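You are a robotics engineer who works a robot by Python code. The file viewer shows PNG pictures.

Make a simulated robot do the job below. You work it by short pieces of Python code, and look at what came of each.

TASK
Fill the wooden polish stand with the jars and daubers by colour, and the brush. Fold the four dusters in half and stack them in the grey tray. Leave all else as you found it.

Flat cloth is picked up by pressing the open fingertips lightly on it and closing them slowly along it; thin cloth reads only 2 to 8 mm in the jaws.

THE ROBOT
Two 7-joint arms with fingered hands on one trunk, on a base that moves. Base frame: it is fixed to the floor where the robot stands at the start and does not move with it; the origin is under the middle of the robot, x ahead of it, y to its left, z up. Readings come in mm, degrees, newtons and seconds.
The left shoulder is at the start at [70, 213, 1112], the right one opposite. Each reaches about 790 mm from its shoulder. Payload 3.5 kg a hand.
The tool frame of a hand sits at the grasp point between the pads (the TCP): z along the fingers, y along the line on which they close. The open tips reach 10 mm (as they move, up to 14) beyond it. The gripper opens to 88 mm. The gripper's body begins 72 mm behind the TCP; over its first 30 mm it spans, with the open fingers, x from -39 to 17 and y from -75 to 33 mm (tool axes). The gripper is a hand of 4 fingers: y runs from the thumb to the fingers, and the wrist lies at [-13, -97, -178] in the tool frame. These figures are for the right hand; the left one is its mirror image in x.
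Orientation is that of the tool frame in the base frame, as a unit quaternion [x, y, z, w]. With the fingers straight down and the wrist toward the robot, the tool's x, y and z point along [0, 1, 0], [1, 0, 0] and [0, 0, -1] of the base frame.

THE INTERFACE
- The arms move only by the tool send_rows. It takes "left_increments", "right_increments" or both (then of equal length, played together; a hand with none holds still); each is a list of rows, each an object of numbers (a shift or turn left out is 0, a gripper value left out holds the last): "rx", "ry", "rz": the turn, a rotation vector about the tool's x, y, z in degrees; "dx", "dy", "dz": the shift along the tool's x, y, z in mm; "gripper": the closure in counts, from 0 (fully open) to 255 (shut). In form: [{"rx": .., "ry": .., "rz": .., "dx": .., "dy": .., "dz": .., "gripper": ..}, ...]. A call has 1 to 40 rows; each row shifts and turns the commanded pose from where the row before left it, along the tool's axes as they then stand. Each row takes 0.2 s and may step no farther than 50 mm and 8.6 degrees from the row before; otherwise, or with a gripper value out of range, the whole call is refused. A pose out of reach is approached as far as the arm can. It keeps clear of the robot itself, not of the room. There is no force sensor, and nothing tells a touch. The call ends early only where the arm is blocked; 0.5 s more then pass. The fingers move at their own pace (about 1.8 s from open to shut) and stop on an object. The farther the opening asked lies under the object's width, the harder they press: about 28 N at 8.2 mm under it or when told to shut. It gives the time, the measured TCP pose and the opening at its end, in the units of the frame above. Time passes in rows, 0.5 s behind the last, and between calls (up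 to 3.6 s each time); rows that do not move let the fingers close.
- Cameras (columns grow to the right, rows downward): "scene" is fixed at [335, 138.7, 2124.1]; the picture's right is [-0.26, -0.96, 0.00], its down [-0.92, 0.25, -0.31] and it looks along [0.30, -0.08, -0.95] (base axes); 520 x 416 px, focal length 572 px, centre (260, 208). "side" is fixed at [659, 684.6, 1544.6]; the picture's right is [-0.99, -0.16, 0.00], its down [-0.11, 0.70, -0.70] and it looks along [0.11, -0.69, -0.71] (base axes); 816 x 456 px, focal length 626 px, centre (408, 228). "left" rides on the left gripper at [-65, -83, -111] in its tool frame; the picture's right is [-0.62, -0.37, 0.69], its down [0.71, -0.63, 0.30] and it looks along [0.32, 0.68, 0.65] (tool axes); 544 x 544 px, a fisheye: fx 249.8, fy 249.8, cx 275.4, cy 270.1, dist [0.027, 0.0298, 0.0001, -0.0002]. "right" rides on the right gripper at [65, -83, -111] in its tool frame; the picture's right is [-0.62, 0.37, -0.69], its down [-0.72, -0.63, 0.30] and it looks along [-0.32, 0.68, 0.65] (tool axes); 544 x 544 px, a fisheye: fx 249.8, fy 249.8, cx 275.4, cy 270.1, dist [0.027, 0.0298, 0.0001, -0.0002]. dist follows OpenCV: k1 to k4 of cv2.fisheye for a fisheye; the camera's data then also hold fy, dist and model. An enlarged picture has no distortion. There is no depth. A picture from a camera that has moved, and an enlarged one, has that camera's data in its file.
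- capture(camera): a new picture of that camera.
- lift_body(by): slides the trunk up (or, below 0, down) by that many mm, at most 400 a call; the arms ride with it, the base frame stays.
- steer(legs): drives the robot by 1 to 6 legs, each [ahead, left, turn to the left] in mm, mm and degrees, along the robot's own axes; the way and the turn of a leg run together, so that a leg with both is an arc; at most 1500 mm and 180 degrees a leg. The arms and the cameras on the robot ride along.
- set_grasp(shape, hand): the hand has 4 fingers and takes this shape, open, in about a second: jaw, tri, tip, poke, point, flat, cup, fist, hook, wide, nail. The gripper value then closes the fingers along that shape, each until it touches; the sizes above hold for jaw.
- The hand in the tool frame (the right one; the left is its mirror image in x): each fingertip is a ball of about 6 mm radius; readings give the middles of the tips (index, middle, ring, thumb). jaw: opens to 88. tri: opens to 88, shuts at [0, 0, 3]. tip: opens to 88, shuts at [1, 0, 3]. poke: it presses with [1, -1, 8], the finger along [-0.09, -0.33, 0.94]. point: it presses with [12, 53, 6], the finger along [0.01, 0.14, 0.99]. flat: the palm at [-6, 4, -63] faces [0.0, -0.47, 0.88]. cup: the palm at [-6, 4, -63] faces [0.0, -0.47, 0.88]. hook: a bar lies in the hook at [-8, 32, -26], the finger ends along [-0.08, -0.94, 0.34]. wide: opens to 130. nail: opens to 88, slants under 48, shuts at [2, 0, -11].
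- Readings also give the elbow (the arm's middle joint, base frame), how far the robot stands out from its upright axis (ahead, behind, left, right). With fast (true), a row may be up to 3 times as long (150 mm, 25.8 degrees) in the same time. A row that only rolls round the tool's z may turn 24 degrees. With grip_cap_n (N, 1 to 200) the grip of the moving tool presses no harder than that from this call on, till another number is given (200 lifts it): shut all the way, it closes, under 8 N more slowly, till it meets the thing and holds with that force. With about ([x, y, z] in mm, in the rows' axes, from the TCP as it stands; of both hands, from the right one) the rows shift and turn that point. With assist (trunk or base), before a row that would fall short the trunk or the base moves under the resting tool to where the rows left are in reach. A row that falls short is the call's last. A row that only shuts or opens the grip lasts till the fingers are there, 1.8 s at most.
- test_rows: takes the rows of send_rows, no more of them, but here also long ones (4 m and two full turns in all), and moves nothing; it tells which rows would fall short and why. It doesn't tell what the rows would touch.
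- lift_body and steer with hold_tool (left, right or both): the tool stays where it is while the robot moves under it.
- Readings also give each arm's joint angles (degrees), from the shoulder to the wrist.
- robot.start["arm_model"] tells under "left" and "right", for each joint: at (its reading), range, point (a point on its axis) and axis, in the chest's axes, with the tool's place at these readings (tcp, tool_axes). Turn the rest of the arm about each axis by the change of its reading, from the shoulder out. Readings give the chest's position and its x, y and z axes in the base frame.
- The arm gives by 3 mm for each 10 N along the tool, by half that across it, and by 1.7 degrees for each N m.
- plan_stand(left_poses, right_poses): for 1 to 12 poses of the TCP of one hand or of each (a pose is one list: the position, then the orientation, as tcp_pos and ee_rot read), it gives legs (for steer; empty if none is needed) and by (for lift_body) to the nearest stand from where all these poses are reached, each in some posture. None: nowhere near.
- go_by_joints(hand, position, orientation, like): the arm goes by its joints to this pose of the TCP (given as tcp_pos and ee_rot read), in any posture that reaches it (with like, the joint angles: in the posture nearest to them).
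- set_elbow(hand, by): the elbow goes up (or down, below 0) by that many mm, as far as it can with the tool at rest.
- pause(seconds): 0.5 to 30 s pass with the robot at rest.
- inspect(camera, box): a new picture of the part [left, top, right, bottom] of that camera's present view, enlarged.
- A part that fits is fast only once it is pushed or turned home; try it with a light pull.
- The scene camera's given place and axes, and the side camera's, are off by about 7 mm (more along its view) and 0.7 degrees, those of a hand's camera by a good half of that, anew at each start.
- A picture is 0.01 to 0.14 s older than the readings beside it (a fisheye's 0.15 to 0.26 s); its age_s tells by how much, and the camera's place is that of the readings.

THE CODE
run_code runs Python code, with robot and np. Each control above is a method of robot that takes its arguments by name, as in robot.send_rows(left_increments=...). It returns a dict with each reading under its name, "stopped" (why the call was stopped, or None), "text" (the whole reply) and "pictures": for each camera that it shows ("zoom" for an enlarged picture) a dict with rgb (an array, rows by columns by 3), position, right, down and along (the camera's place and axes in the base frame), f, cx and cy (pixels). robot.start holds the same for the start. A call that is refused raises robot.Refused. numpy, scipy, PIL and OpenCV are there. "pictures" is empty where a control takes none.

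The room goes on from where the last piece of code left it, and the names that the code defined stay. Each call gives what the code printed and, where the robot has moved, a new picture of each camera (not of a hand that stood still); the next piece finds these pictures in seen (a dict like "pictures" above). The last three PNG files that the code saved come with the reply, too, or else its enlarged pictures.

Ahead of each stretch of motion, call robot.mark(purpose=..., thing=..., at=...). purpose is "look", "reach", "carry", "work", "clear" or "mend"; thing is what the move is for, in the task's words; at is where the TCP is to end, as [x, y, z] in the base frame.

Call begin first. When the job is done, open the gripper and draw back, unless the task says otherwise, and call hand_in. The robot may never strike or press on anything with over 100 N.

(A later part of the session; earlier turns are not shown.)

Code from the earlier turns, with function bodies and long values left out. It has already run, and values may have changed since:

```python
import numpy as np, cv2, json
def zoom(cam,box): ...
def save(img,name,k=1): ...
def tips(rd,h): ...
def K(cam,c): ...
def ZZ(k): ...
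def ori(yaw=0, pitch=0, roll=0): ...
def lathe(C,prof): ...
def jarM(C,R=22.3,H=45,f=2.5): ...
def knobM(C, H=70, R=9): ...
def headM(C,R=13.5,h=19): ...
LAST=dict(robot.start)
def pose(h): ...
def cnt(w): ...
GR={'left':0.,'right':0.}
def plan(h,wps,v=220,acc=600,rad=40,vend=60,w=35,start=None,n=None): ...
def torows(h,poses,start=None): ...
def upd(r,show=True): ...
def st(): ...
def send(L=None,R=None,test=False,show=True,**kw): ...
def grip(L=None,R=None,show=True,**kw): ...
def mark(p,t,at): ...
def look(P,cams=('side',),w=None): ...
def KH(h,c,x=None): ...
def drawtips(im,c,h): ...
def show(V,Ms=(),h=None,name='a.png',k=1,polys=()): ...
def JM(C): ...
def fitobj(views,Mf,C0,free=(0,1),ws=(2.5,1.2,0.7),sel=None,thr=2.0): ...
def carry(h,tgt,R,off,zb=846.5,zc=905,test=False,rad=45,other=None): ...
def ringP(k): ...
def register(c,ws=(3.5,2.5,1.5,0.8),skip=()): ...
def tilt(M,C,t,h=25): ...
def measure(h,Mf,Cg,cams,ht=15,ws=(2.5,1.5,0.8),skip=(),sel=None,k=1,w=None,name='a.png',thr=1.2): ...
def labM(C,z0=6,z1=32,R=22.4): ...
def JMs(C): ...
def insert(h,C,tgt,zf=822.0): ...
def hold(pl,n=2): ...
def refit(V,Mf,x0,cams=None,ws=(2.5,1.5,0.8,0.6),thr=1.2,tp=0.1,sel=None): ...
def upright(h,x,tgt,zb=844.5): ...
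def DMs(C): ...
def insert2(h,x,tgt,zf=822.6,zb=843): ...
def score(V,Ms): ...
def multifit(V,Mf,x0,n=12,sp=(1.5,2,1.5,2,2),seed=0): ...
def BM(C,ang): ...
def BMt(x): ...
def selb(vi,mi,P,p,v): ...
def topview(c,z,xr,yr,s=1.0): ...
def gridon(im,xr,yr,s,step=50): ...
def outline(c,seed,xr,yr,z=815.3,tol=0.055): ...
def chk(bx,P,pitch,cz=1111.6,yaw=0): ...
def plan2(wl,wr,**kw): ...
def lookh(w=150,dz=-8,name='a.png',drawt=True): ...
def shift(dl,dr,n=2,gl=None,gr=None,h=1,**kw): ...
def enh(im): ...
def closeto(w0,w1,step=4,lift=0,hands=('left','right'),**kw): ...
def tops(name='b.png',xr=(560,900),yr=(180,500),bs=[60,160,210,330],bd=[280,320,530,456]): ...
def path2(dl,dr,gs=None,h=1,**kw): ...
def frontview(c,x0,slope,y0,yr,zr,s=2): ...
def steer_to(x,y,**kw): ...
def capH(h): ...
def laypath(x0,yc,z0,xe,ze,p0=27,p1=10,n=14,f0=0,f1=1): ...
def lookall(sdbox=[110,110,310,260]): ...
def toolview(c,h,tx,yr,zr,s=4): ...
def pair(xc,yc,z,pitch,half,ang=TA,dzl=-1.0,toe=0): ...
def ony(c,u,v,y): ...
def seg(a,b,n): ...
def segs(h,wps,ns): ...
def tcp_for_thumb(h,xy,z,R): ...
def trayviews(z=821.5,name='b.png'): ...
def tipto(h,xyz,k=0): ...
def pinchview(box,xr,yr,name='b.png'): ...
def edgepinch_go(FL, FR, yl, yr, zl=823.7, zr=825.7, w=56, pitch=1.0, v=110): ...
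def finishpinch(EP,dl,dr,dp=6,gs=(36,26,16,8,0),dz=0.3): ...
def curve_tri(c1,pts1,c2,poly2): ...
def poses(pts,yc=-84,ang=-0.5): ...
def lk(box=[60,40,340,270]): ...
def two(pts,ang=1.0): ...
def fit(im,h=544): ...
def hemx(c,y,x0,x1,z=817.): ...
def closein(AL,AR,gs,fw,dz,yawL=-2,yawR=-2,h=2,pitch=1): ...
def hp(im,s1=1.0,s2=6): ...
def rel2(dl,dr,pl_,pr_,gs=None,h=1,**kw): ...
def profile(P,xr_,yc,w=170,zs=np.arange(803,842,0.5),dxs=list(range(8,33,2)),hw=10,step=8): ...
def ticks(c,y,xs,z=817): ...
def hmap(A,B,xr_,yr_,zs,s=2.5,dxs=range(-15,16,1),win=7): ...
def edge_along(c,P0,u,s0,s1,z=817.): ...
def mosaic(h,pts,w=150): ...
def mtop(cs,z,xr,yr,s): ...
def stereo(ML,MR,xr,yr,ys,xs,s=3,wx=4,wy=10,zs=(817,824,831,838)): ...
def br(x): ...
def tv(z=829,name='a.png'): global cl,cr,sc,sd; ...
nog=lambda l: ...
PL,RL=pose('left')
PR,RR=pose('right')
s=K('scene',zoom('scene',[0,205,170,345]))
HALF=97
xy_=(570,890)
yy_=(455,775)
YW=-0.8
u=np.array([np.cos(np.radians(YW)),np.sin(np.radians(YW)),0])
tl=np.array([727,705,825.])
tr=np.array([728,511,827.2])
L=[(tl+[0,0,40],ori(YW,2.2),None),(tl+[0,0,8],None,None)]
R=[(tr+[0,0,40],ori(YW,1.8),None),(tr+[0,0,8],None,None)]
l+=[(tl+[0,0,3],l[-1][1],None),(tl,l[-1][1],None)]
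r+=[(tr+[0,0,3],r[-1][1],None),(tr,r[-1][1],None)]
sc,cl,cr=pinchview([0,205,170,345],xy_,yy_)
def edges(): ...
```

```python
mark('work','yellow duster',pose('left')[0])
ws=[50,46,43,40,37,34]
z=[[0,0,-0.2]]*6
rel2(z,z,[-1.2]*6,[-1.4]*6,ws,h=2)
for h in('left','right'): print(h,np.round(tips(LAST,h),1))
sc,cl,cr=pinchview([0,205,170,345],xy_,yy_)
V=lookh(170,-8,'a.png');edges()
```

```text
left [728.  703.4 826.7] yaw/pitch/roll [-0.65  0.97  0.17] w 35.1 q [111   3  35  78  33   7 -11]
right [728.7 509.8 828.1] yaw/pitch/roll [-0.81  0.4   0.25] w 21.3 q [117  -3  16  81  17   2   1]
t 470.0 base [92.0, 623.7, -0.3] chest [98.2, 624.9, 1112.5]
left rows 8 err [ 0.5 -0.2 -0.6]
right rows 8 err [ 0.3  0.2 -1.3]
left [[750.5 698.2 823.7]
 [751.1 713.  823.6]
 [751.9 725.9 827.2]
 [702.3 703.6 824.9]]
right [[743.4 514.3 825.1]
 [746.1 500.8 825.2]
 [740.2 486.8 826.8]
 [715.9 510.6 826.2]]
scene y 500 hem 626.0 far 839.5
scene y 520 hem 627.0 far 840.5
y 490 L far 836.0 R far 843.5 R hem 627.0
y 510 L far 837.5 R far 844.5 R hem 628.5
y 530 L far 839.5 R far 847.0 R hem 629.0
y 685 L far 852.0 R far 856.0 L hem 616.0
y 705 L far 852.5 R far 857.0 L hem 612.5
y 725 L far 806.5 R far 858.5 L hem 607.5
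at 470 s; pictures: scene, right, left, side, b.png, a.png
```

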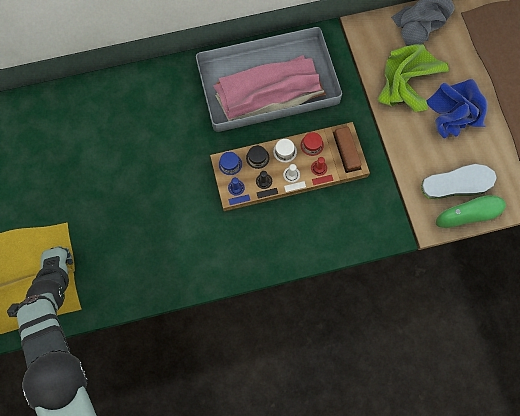

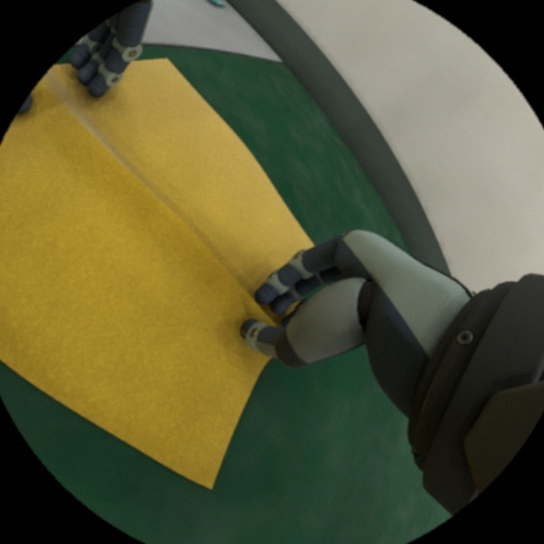

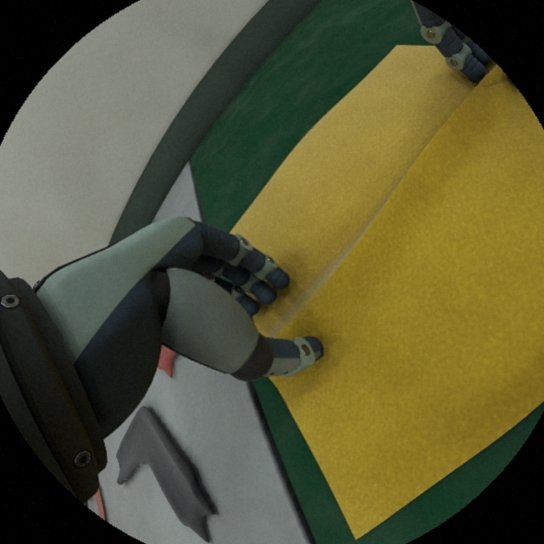

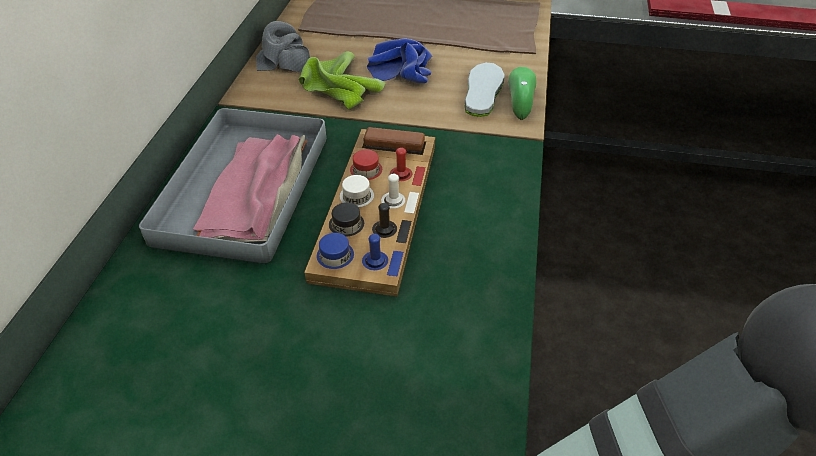

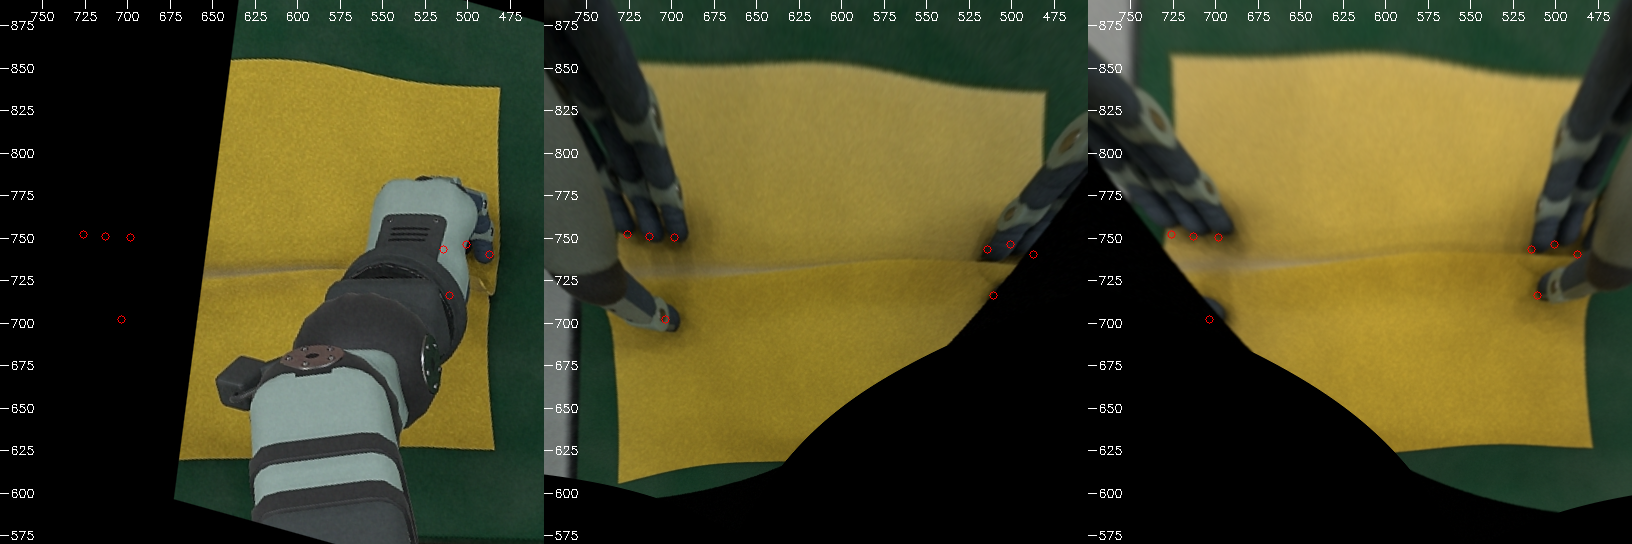

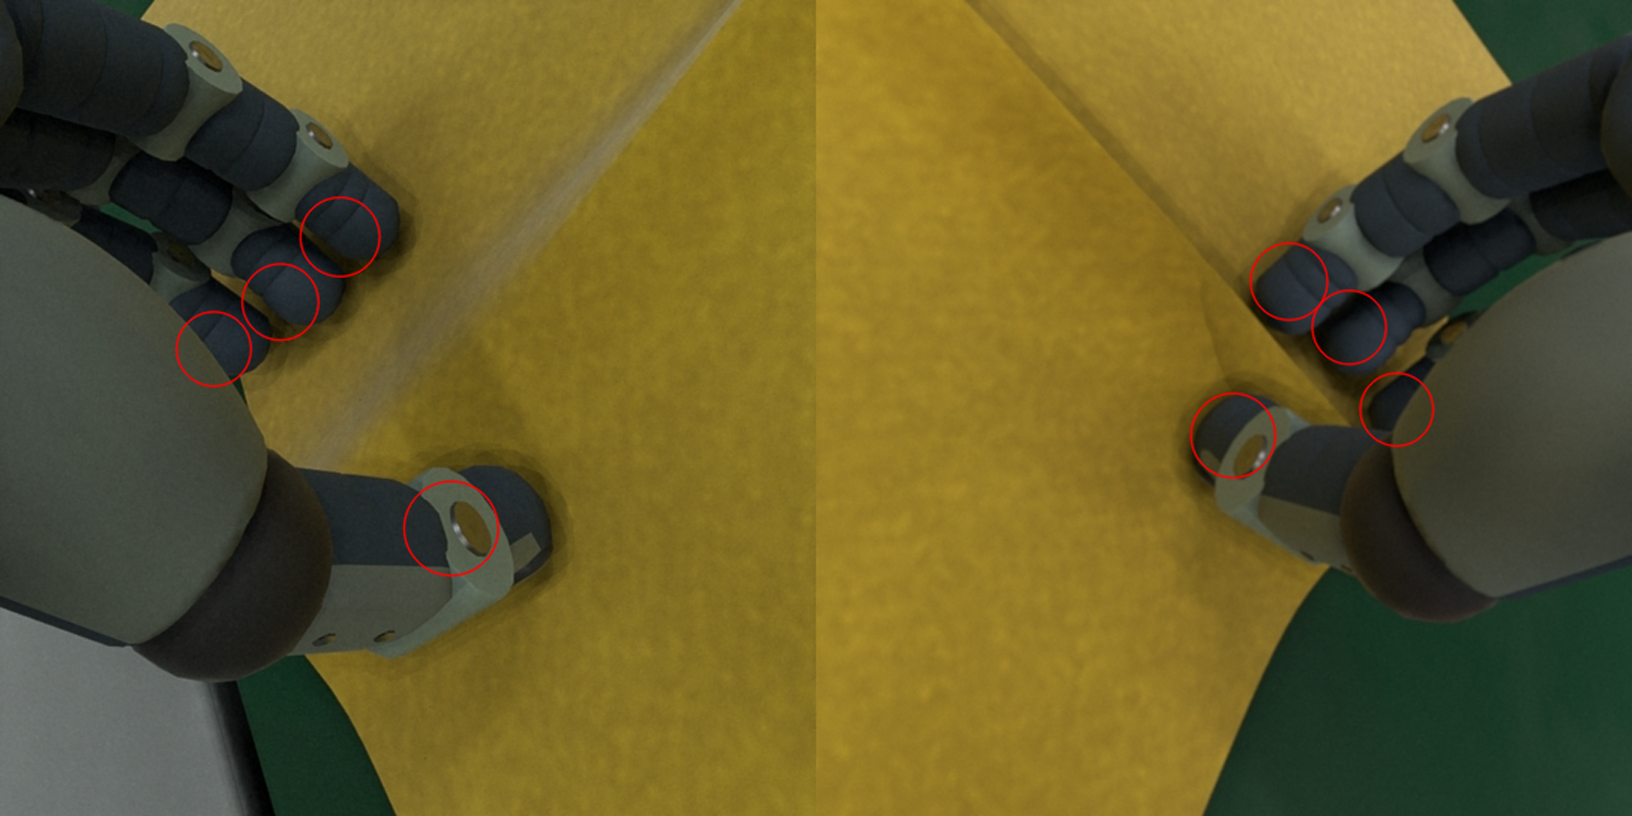

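```python
PL,RL=pose('left')
ws=[32,29,26,23]
mark('work','yellow duster',PL+u*8)
L=[(PL+u*(35-w)*0.7+[0,0,-0.2],ori(YW,0.97+0.25*(i+1)),cnt(w)) for i,w in enumerate(ws)]
send(hold(L,3),None)
for h in('left','right'): print(h,np.round(tips(LAST,h),1))
sc,cl,cr=pinchview([0,205,170,345],xy_,yy_)
V=lookh(150,-5,'a.png',False);edges()
```

```text
left [735.7 703.4 824.8] yaw/pitch/roll [-0.81  1.54 -0.23] w 21.3 q [110   3  35  76  32   7 -12]
right [728.6 509.8 828.5] yaw/pitch/roll [-0.81  0.32  0.16] w 20.8 q [117  -3  16  81  17   2   1]
t 471.9 base [92.0, 623.7, -0.3] chest [97.5, 624.6, 1112.6]
left rows 7 err [-0.7   0.12 -1.7 ]
left [[741.9 698.3 824.7]
 [748.2 712.5 822.6]
 [748.6 725.7 824.9]
 [727.7 702.5 825.8]]
right [[744.1 513.9 825.9]
 [744.1 500.  826. ]
 [738.8 486.9 827.6]
 [714.8 509.8 826.7]]
scene y 500 hem 622.0 far 838.0
scene y 520 hem 625.5 far 839.5
y 490 L far 833.0 R far 841.5 R hem 623.0
y 510 L far 834.5 R far 842.5 R hem 626.5
y 530 L far 836.5 R far 845.0 R hem 630.0
y 685 L far 850.0 R far 856.0 L hem 640.5
y 705 L far 851.5 R far 856.5 L hem 640.0
y 725 L far 804.5 R far 817.0 L hem 638.5
at 472 s; pictures: scene, left, side, b.png, a.png
```

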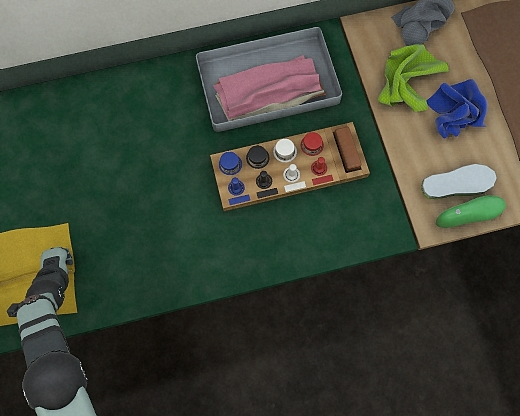

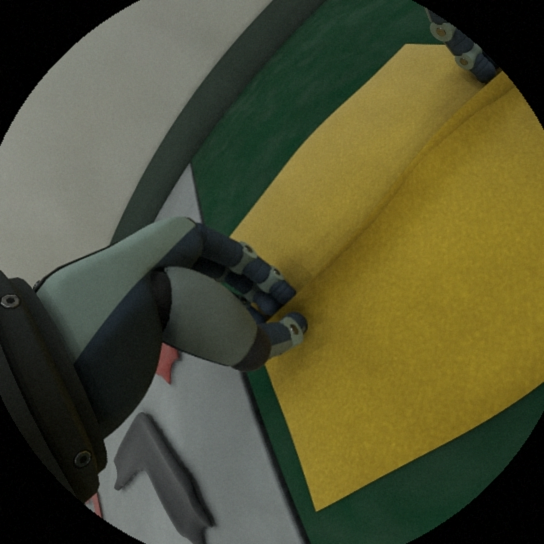

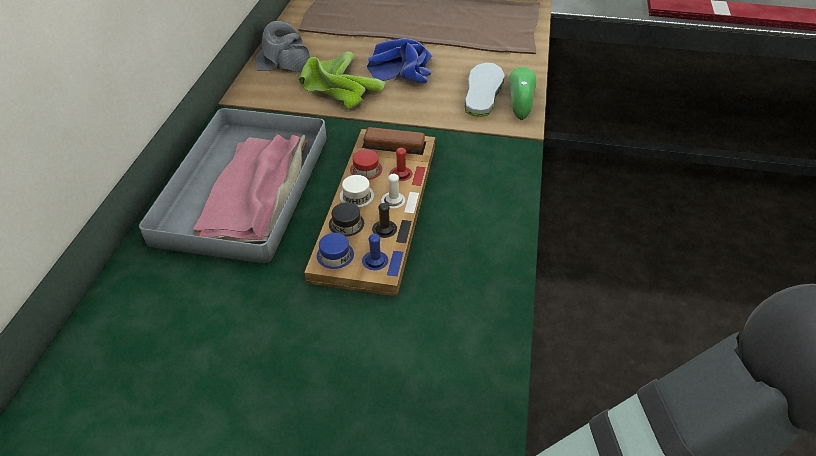

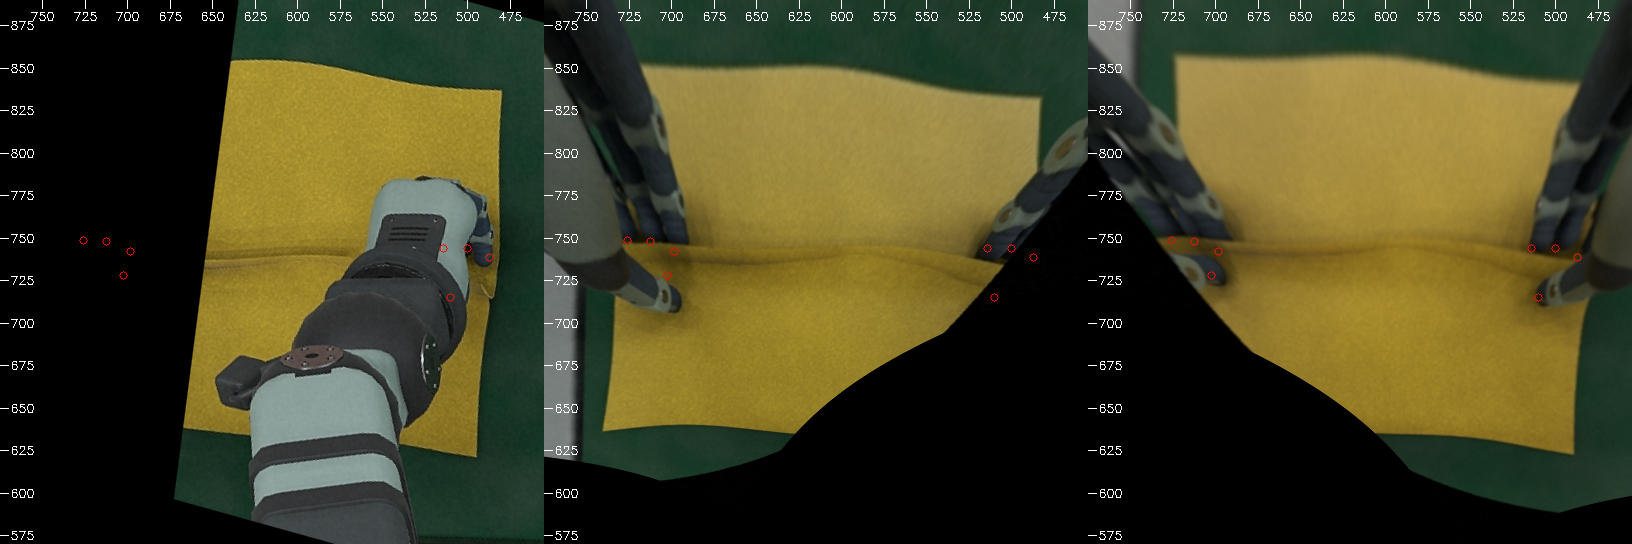

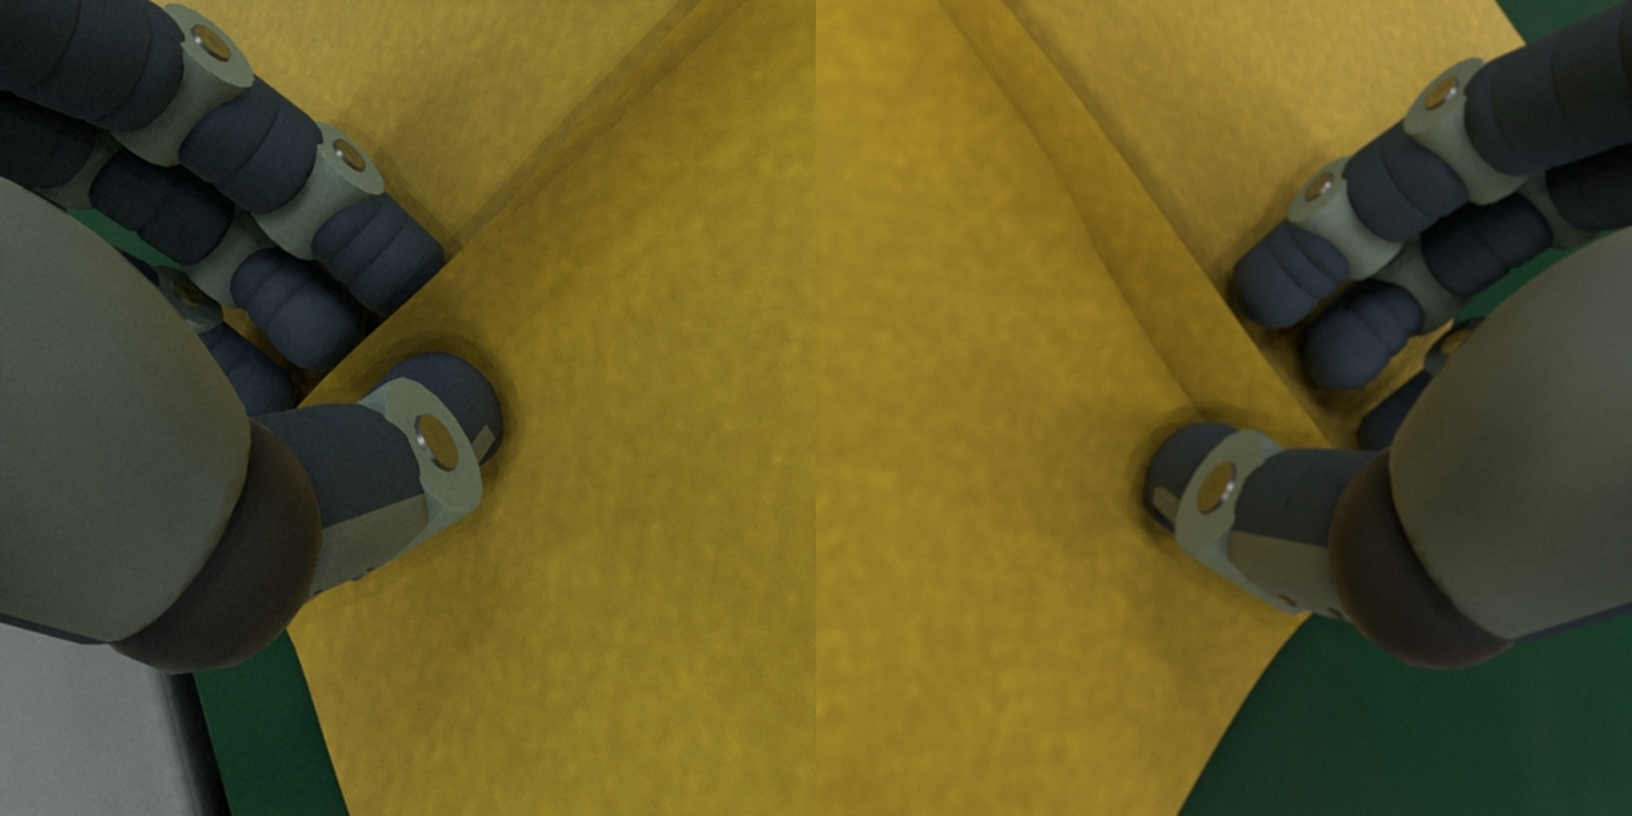

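```python
PL,RL=pose('left');PR,RR=pose('right')
mark('work','yellow duster',PL-u*10)
fs=[.25,.5,.75,1]
L=[(PL-u*10*f+[0,0,0.3],RL,cnt(w)) for f,w in zip(fs,[27,30,33,33])]
R=[(PR-u*9*f+[0,0,0],ori(YW,0.4+0.8*f),cnt(w)) for f,w in zip(fs,[38,38,38,38])]
send(hold(L,2),hold(R,2))
for h in('left','right'): print(h,np.round(tips(LAST,h),1))
sc,cl,cr=pinchview([0,205,170,345],xy_,yy_)
V=lookh(150,-5,'a.png',False);edges()
```

```text
left [727.1 703.7 827.8] yaw/pitch/roll [-0.64  1.95 -0.31] w 34.6 q [112   4  35  79  32   8 -10]
right [720.6 510.2 829. ] yaw/pitch/roll [-0.97  1.13  0.01] w 40.0 q [118  -3  17  84  18   4   2]
t 474.0 base [92.0, 623.7, -0.3] chest [98.0, 624.6, 1112.7]
left rows 6 err [1.4  0.16 2.7 ]
right rows 6 err [1.   0.27 0.5 ]
left [[748.9 698.6 824.6]
 [749.3 712.6 825.5]
 [750.  726.  828.4]
 [700.5 704.5 823.1]]
right [[745.8 514.7 825.9]
 [745.6 500.9 826. ]
 [745.4 486.7 828.7]
 [693.4 510.5 825.8]]
scene y 500 hem 605.0 far 838.5
scene y 520 hem 608.5 far 840.0
y 490 L far 835.0 R far 843.0 R hem 605.5
y 510 L far 837.0 R far 845.5 R hem 609.0
y 530 L far 838.5 R far 847.0 R hem 613.0
y 685 L far 852.0 R far 857.0 L hem 617.5
y 705 L far 853.0 R far 858.0 L hem 616.0
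y 725 L far 806.5 R far 861.0 L hem 612.5
at 474 s; pictures: scene, right, left, side, b.png, a.png
```

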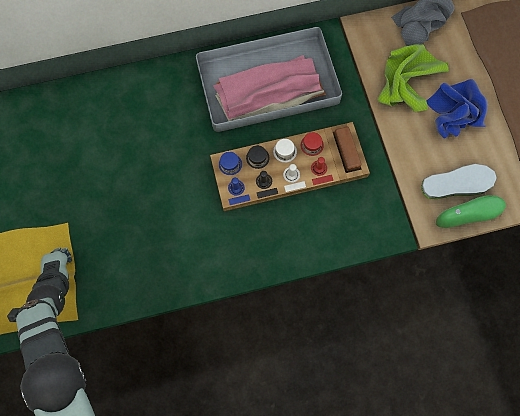

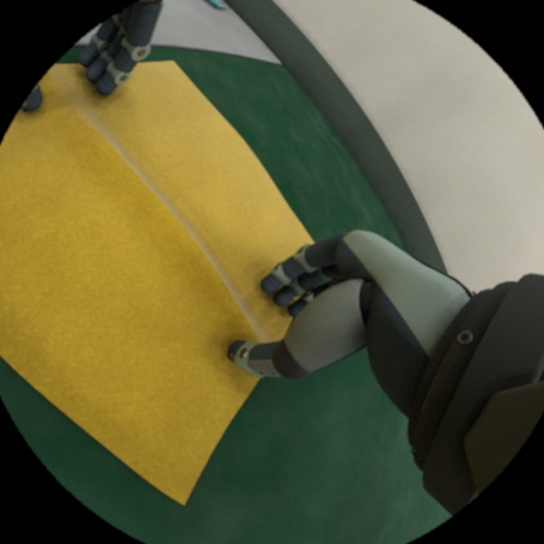

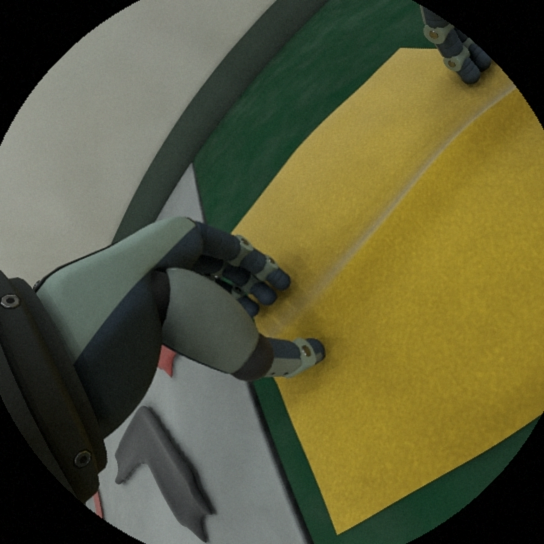

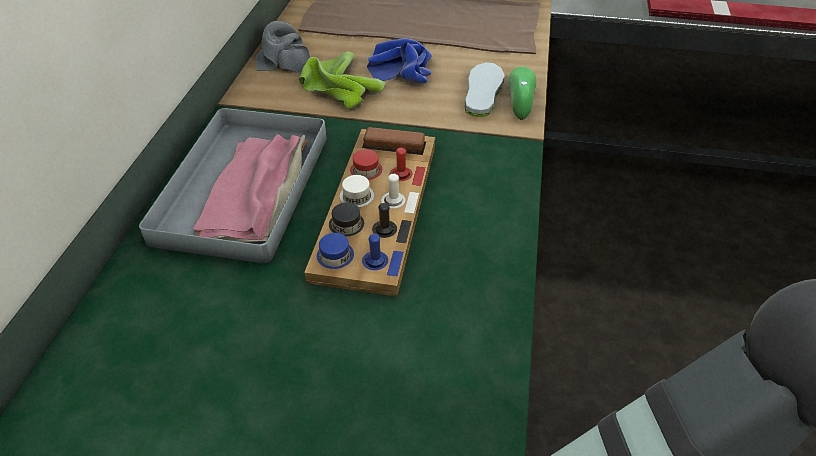

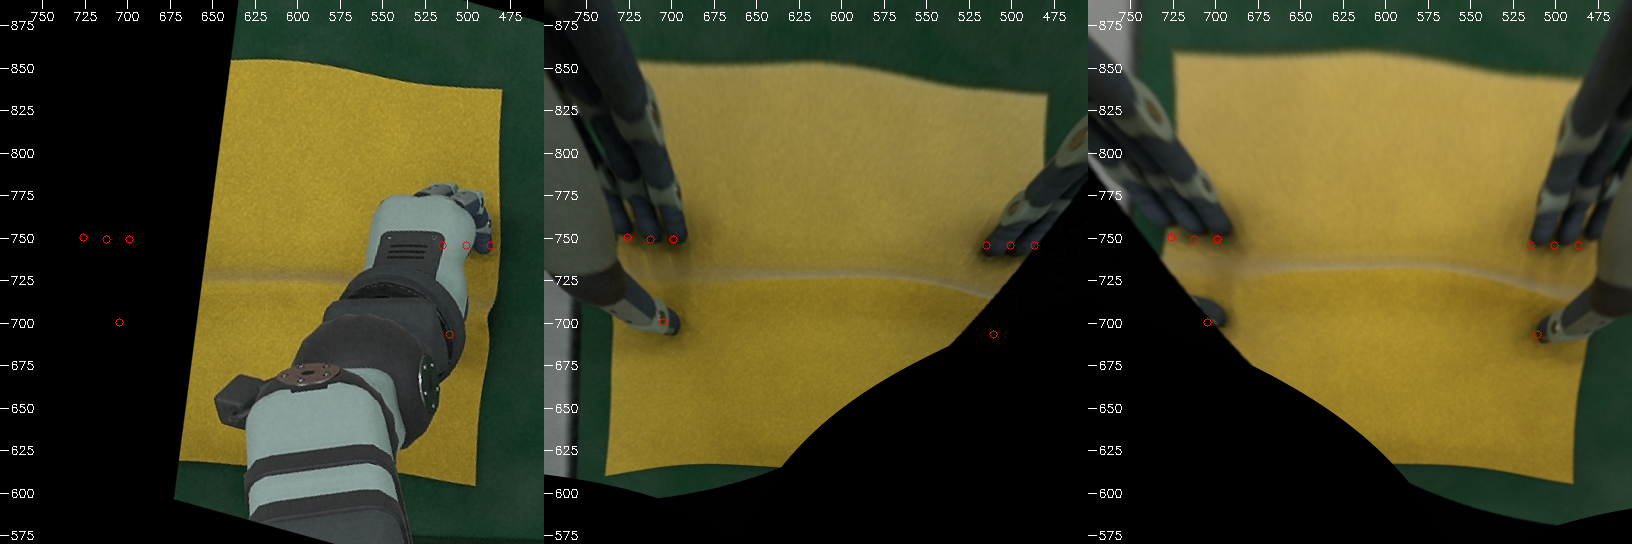

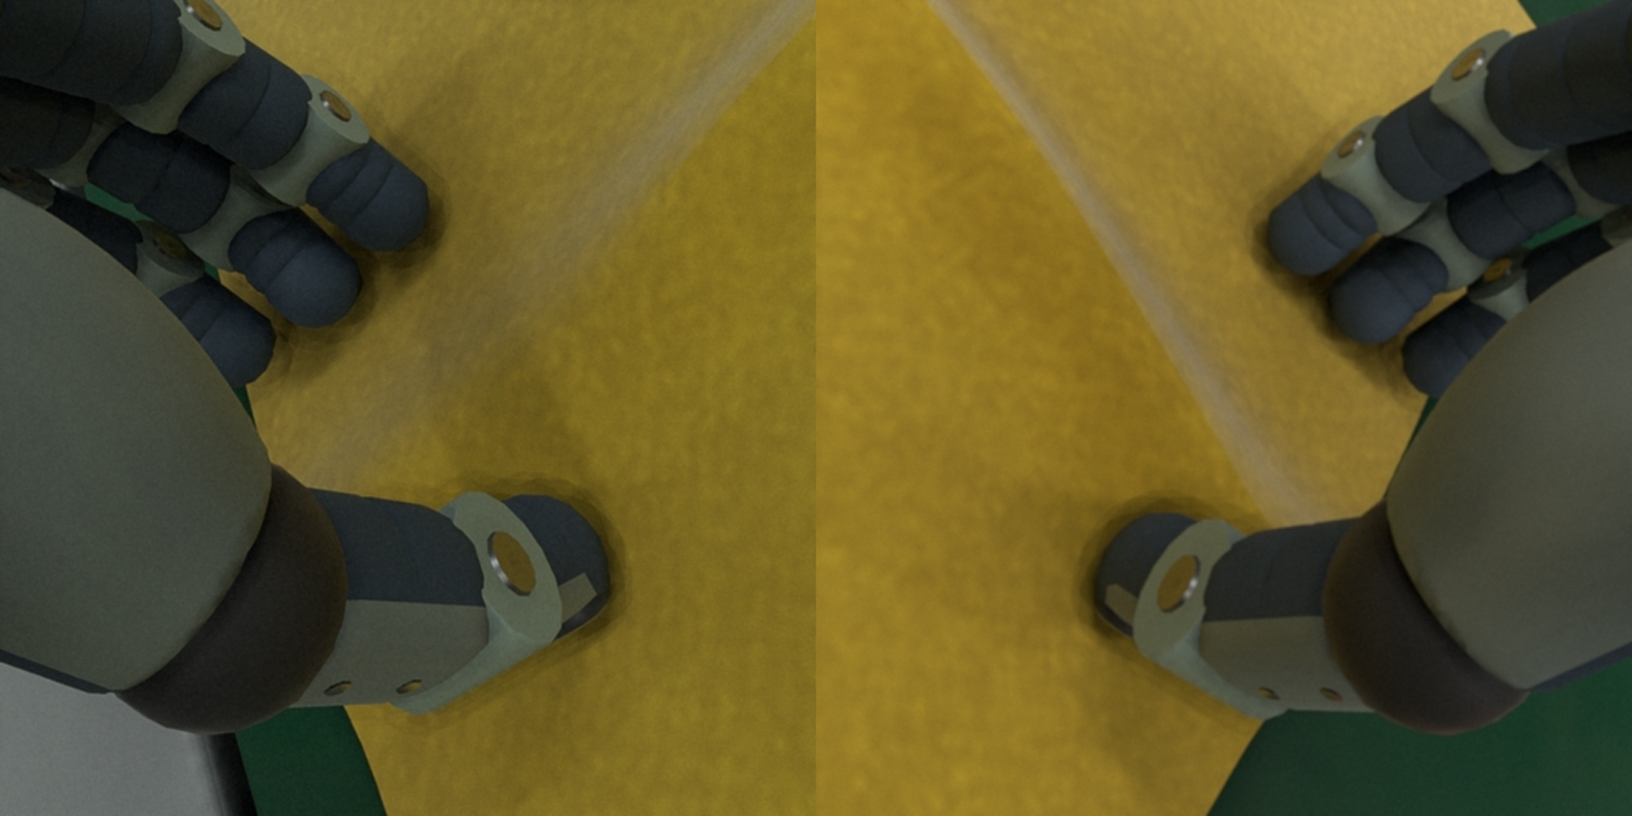

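```python
PL,RL=pose('left');PR,RR=pose('right')
mark('work','yellow duster',PL+u*19)
L=[(PL+u*d+[0,0,z],RL,cnt(33)) for d,z in [(0,5.5),(7,6),(15,5.5),(19,3),(19,0.3)]]
R=[(PR+u*d+[0,0,z],ori(YW,1.5),cnt(w)) for d,z,w in [(0,4.5,38),(6,5,34),(12,4.5,34),(15,2.5,34),(15,-0.3,34)]]
send(hold(L,2),hold(R,2))
for h in('left','right'): print(h,np.round(tips(LAST,h),1))
sc,cl,cr=pinchview([0,205,170,345],xy_,yy_)
V=lookh(150,-5,'a.png',False);edges()
```

```text
left [744.5 703.2 827.2] yaw/pitch/roll [-0.81  1.7  -0.23] w 33.3 q [109   2  34  73  31   5 -12]
right [733.9 509.9 829.3] yaw/pitch/roll [-0.81  1.54 -0.07] w 34.8 q [116  -4  16  80  17   2   1]
t 475.9 base [92.0, 623.7, -0.3] chest [96.8, 624.8, 1112.4]
left rows 7 err [-1.6  -0.23 -0.9 ]
right rows 7 err [-1.7  -0.09  0.6 ]
left [[766.2 698.1 823.9]
 [766.7 712.1 824.8]
 [767.5 725.5 827.8]
 [720.2 704.2 825.2]]
right [[757.1 514.7 826.1]
 [757.  500.8 827. ]
 [756.9 486.5 830.1]
 [710.5 509.7 826.6]]
scene y 500 hem 616.5 far 838.5
scene y 520 hem 618.0 far 840.0
y 490 L far 834.0 R far 846.5 R hem 617.0
y 510 L far 836.0 R far 843.5 R hem 619.0
y 530 L far 837.5 R far 845.0 R hem 621.0
y 685 L far 851.0 R far 856.0 L hem 618.0
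y 705 L far 852.0 R far 857.0 L hem 614.5
y 725 L far 823.0 R far 824.5 L hem 619.5
at 476 s; pictures: scene, right, left, side, b.png, a.png
```

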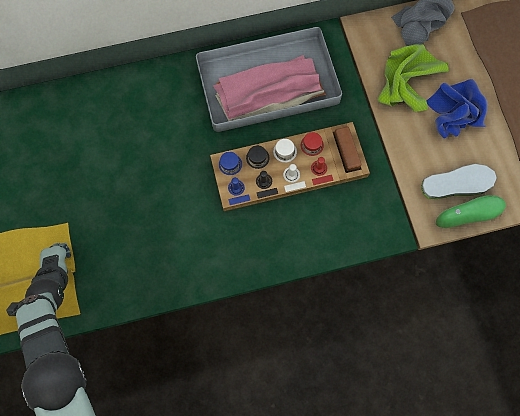

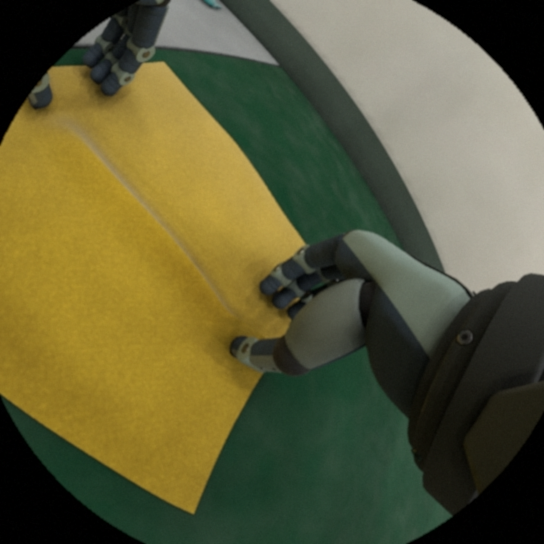

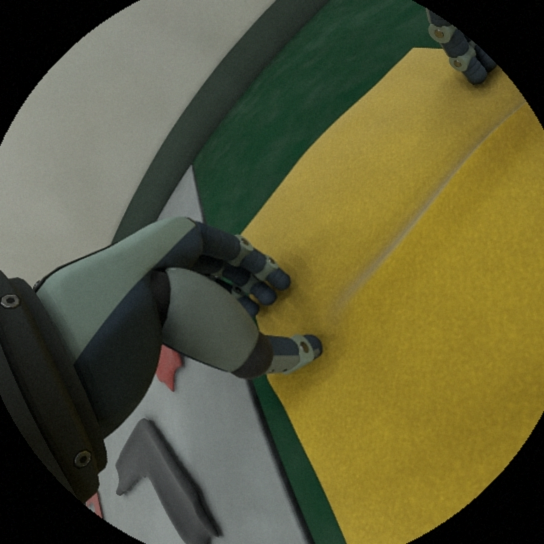

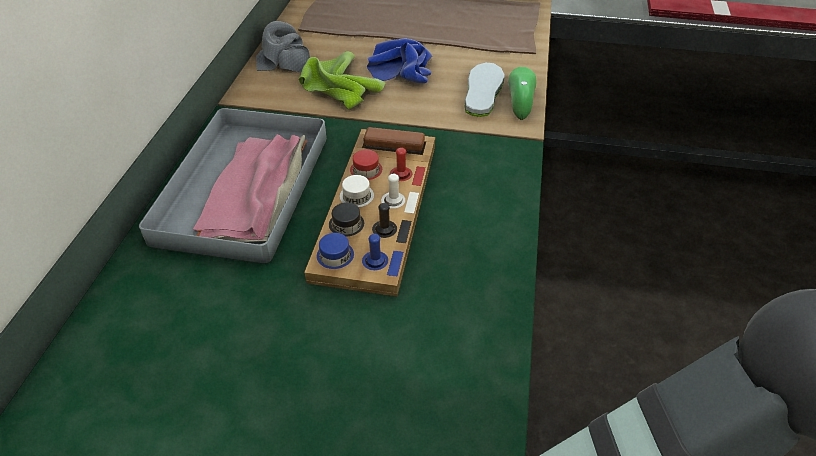

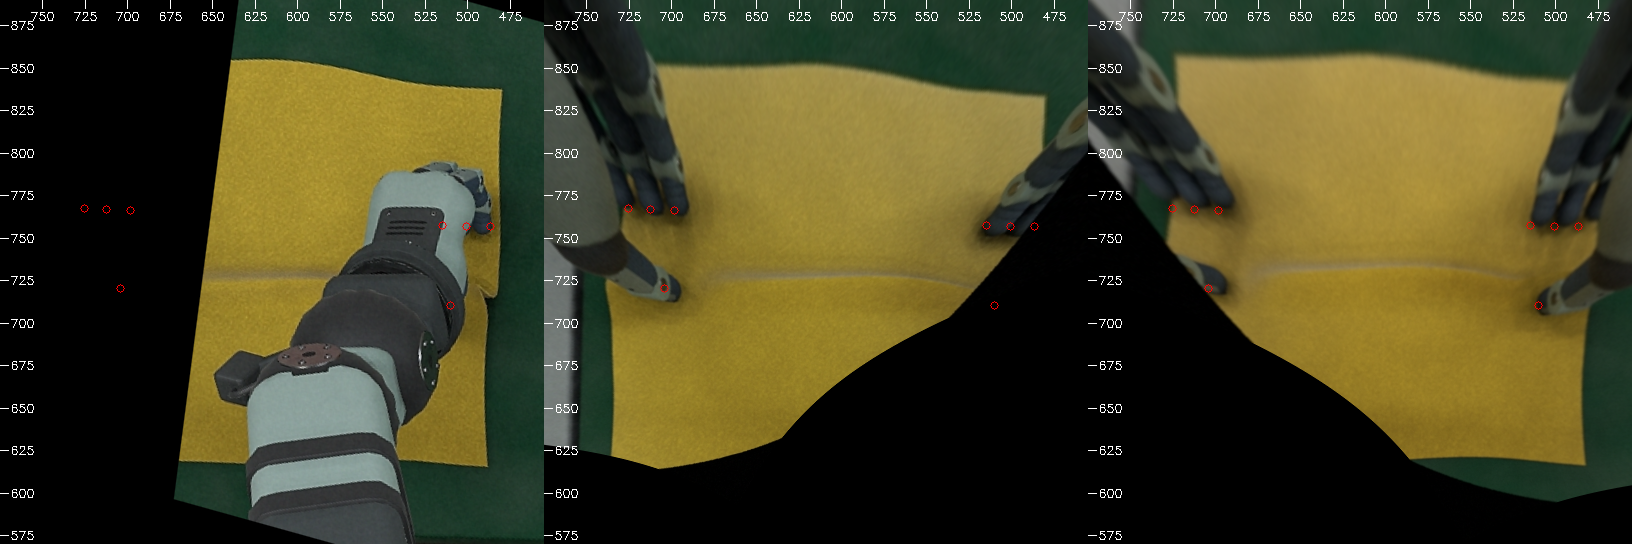

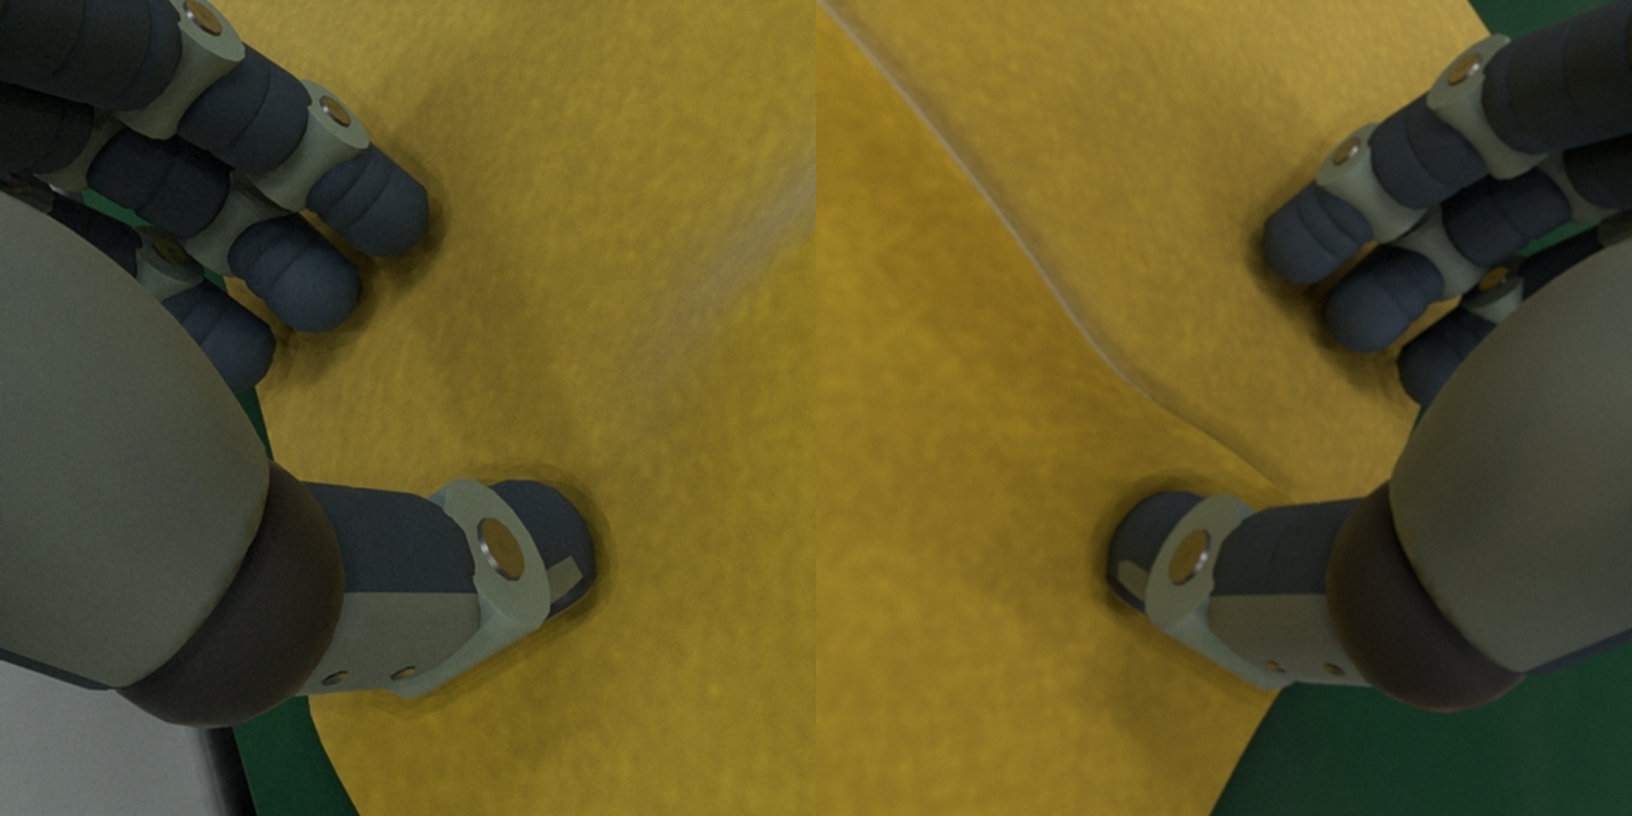

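```python
PL,RL=pose('left');PR,RR=pose('right')
mark('work','yellow duster',PL+u*6)
ws=[30,27,24,21]
L=[(PL+u*(33-w)*0.5+[0,0,-0.3],ori(YW,1.7+0.1*(i+1)),cnt(w)) for i,w in enumerate(ws)]
R=[(PR+u*(34-w)*0.7+[0,0,-0.2],ori(YW,1.5+0.1*(i+1)),cnt(w)) for i,w in enumerate(ws)]
send(hold(L,3),hold(R,3))
for h in('left','right'): print(h,np.round(tips(LAST,h),1))
sc,cl,cr=pinchview([0,205,170,345],xy_,yy_)
V=lookh(150,-5,'a.png',False);edges()
```

```text
left [751.7 702.9 827.5] yaw/pitch/roll [-0.81  2.43  0.02] w 19.0 q [109   2  34  71  31   4 -13]
right [744.7 510.3 829. ] yaw/pitch/roll [-0.32  1.78 -0.16] w 20.3 q [115  -4  16  77  16   1   0]
t 477.8 base [92.1, 623.7, -0.3] chest [97.8, 624.9, 1112.4]
left rows 7 err [ 1.2  -0.22  0.6 ]
right rows 7 err [ 1.7   0.53 -0.1 ]
left [[767.8 698.  824.4]
 [767.7 711.1 825.1]
 [769.7 725.5 827.9]
 [737.  703.9 825.8]]
right [[761.4 514.8 826.4]
 [760.6 501.1 825.7]
 [761.2 487.3 829.5]
 [729.9 509.7 826.3]]
scene y 500 hem 633.5 far 843.5
scene y 520 hem 635.0 far 844.0
y 490 L far 842.5 R far 816.0 R hem 635.5
y 510 L far 844.5 R far 850.5 R hem 636.5
y 530 L far 845.0 R far 850.5 R hem 637.5
y 685 L far 857.0 R far 860.5 L hem 627.0
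y 705 L far 858.5 R far 862.0 L hem 624.0
y 725 L far 824.0 R far 823.5 L hem 627.5
at 478 s; pictures: scene, right, left, side, b.png, a.png
```

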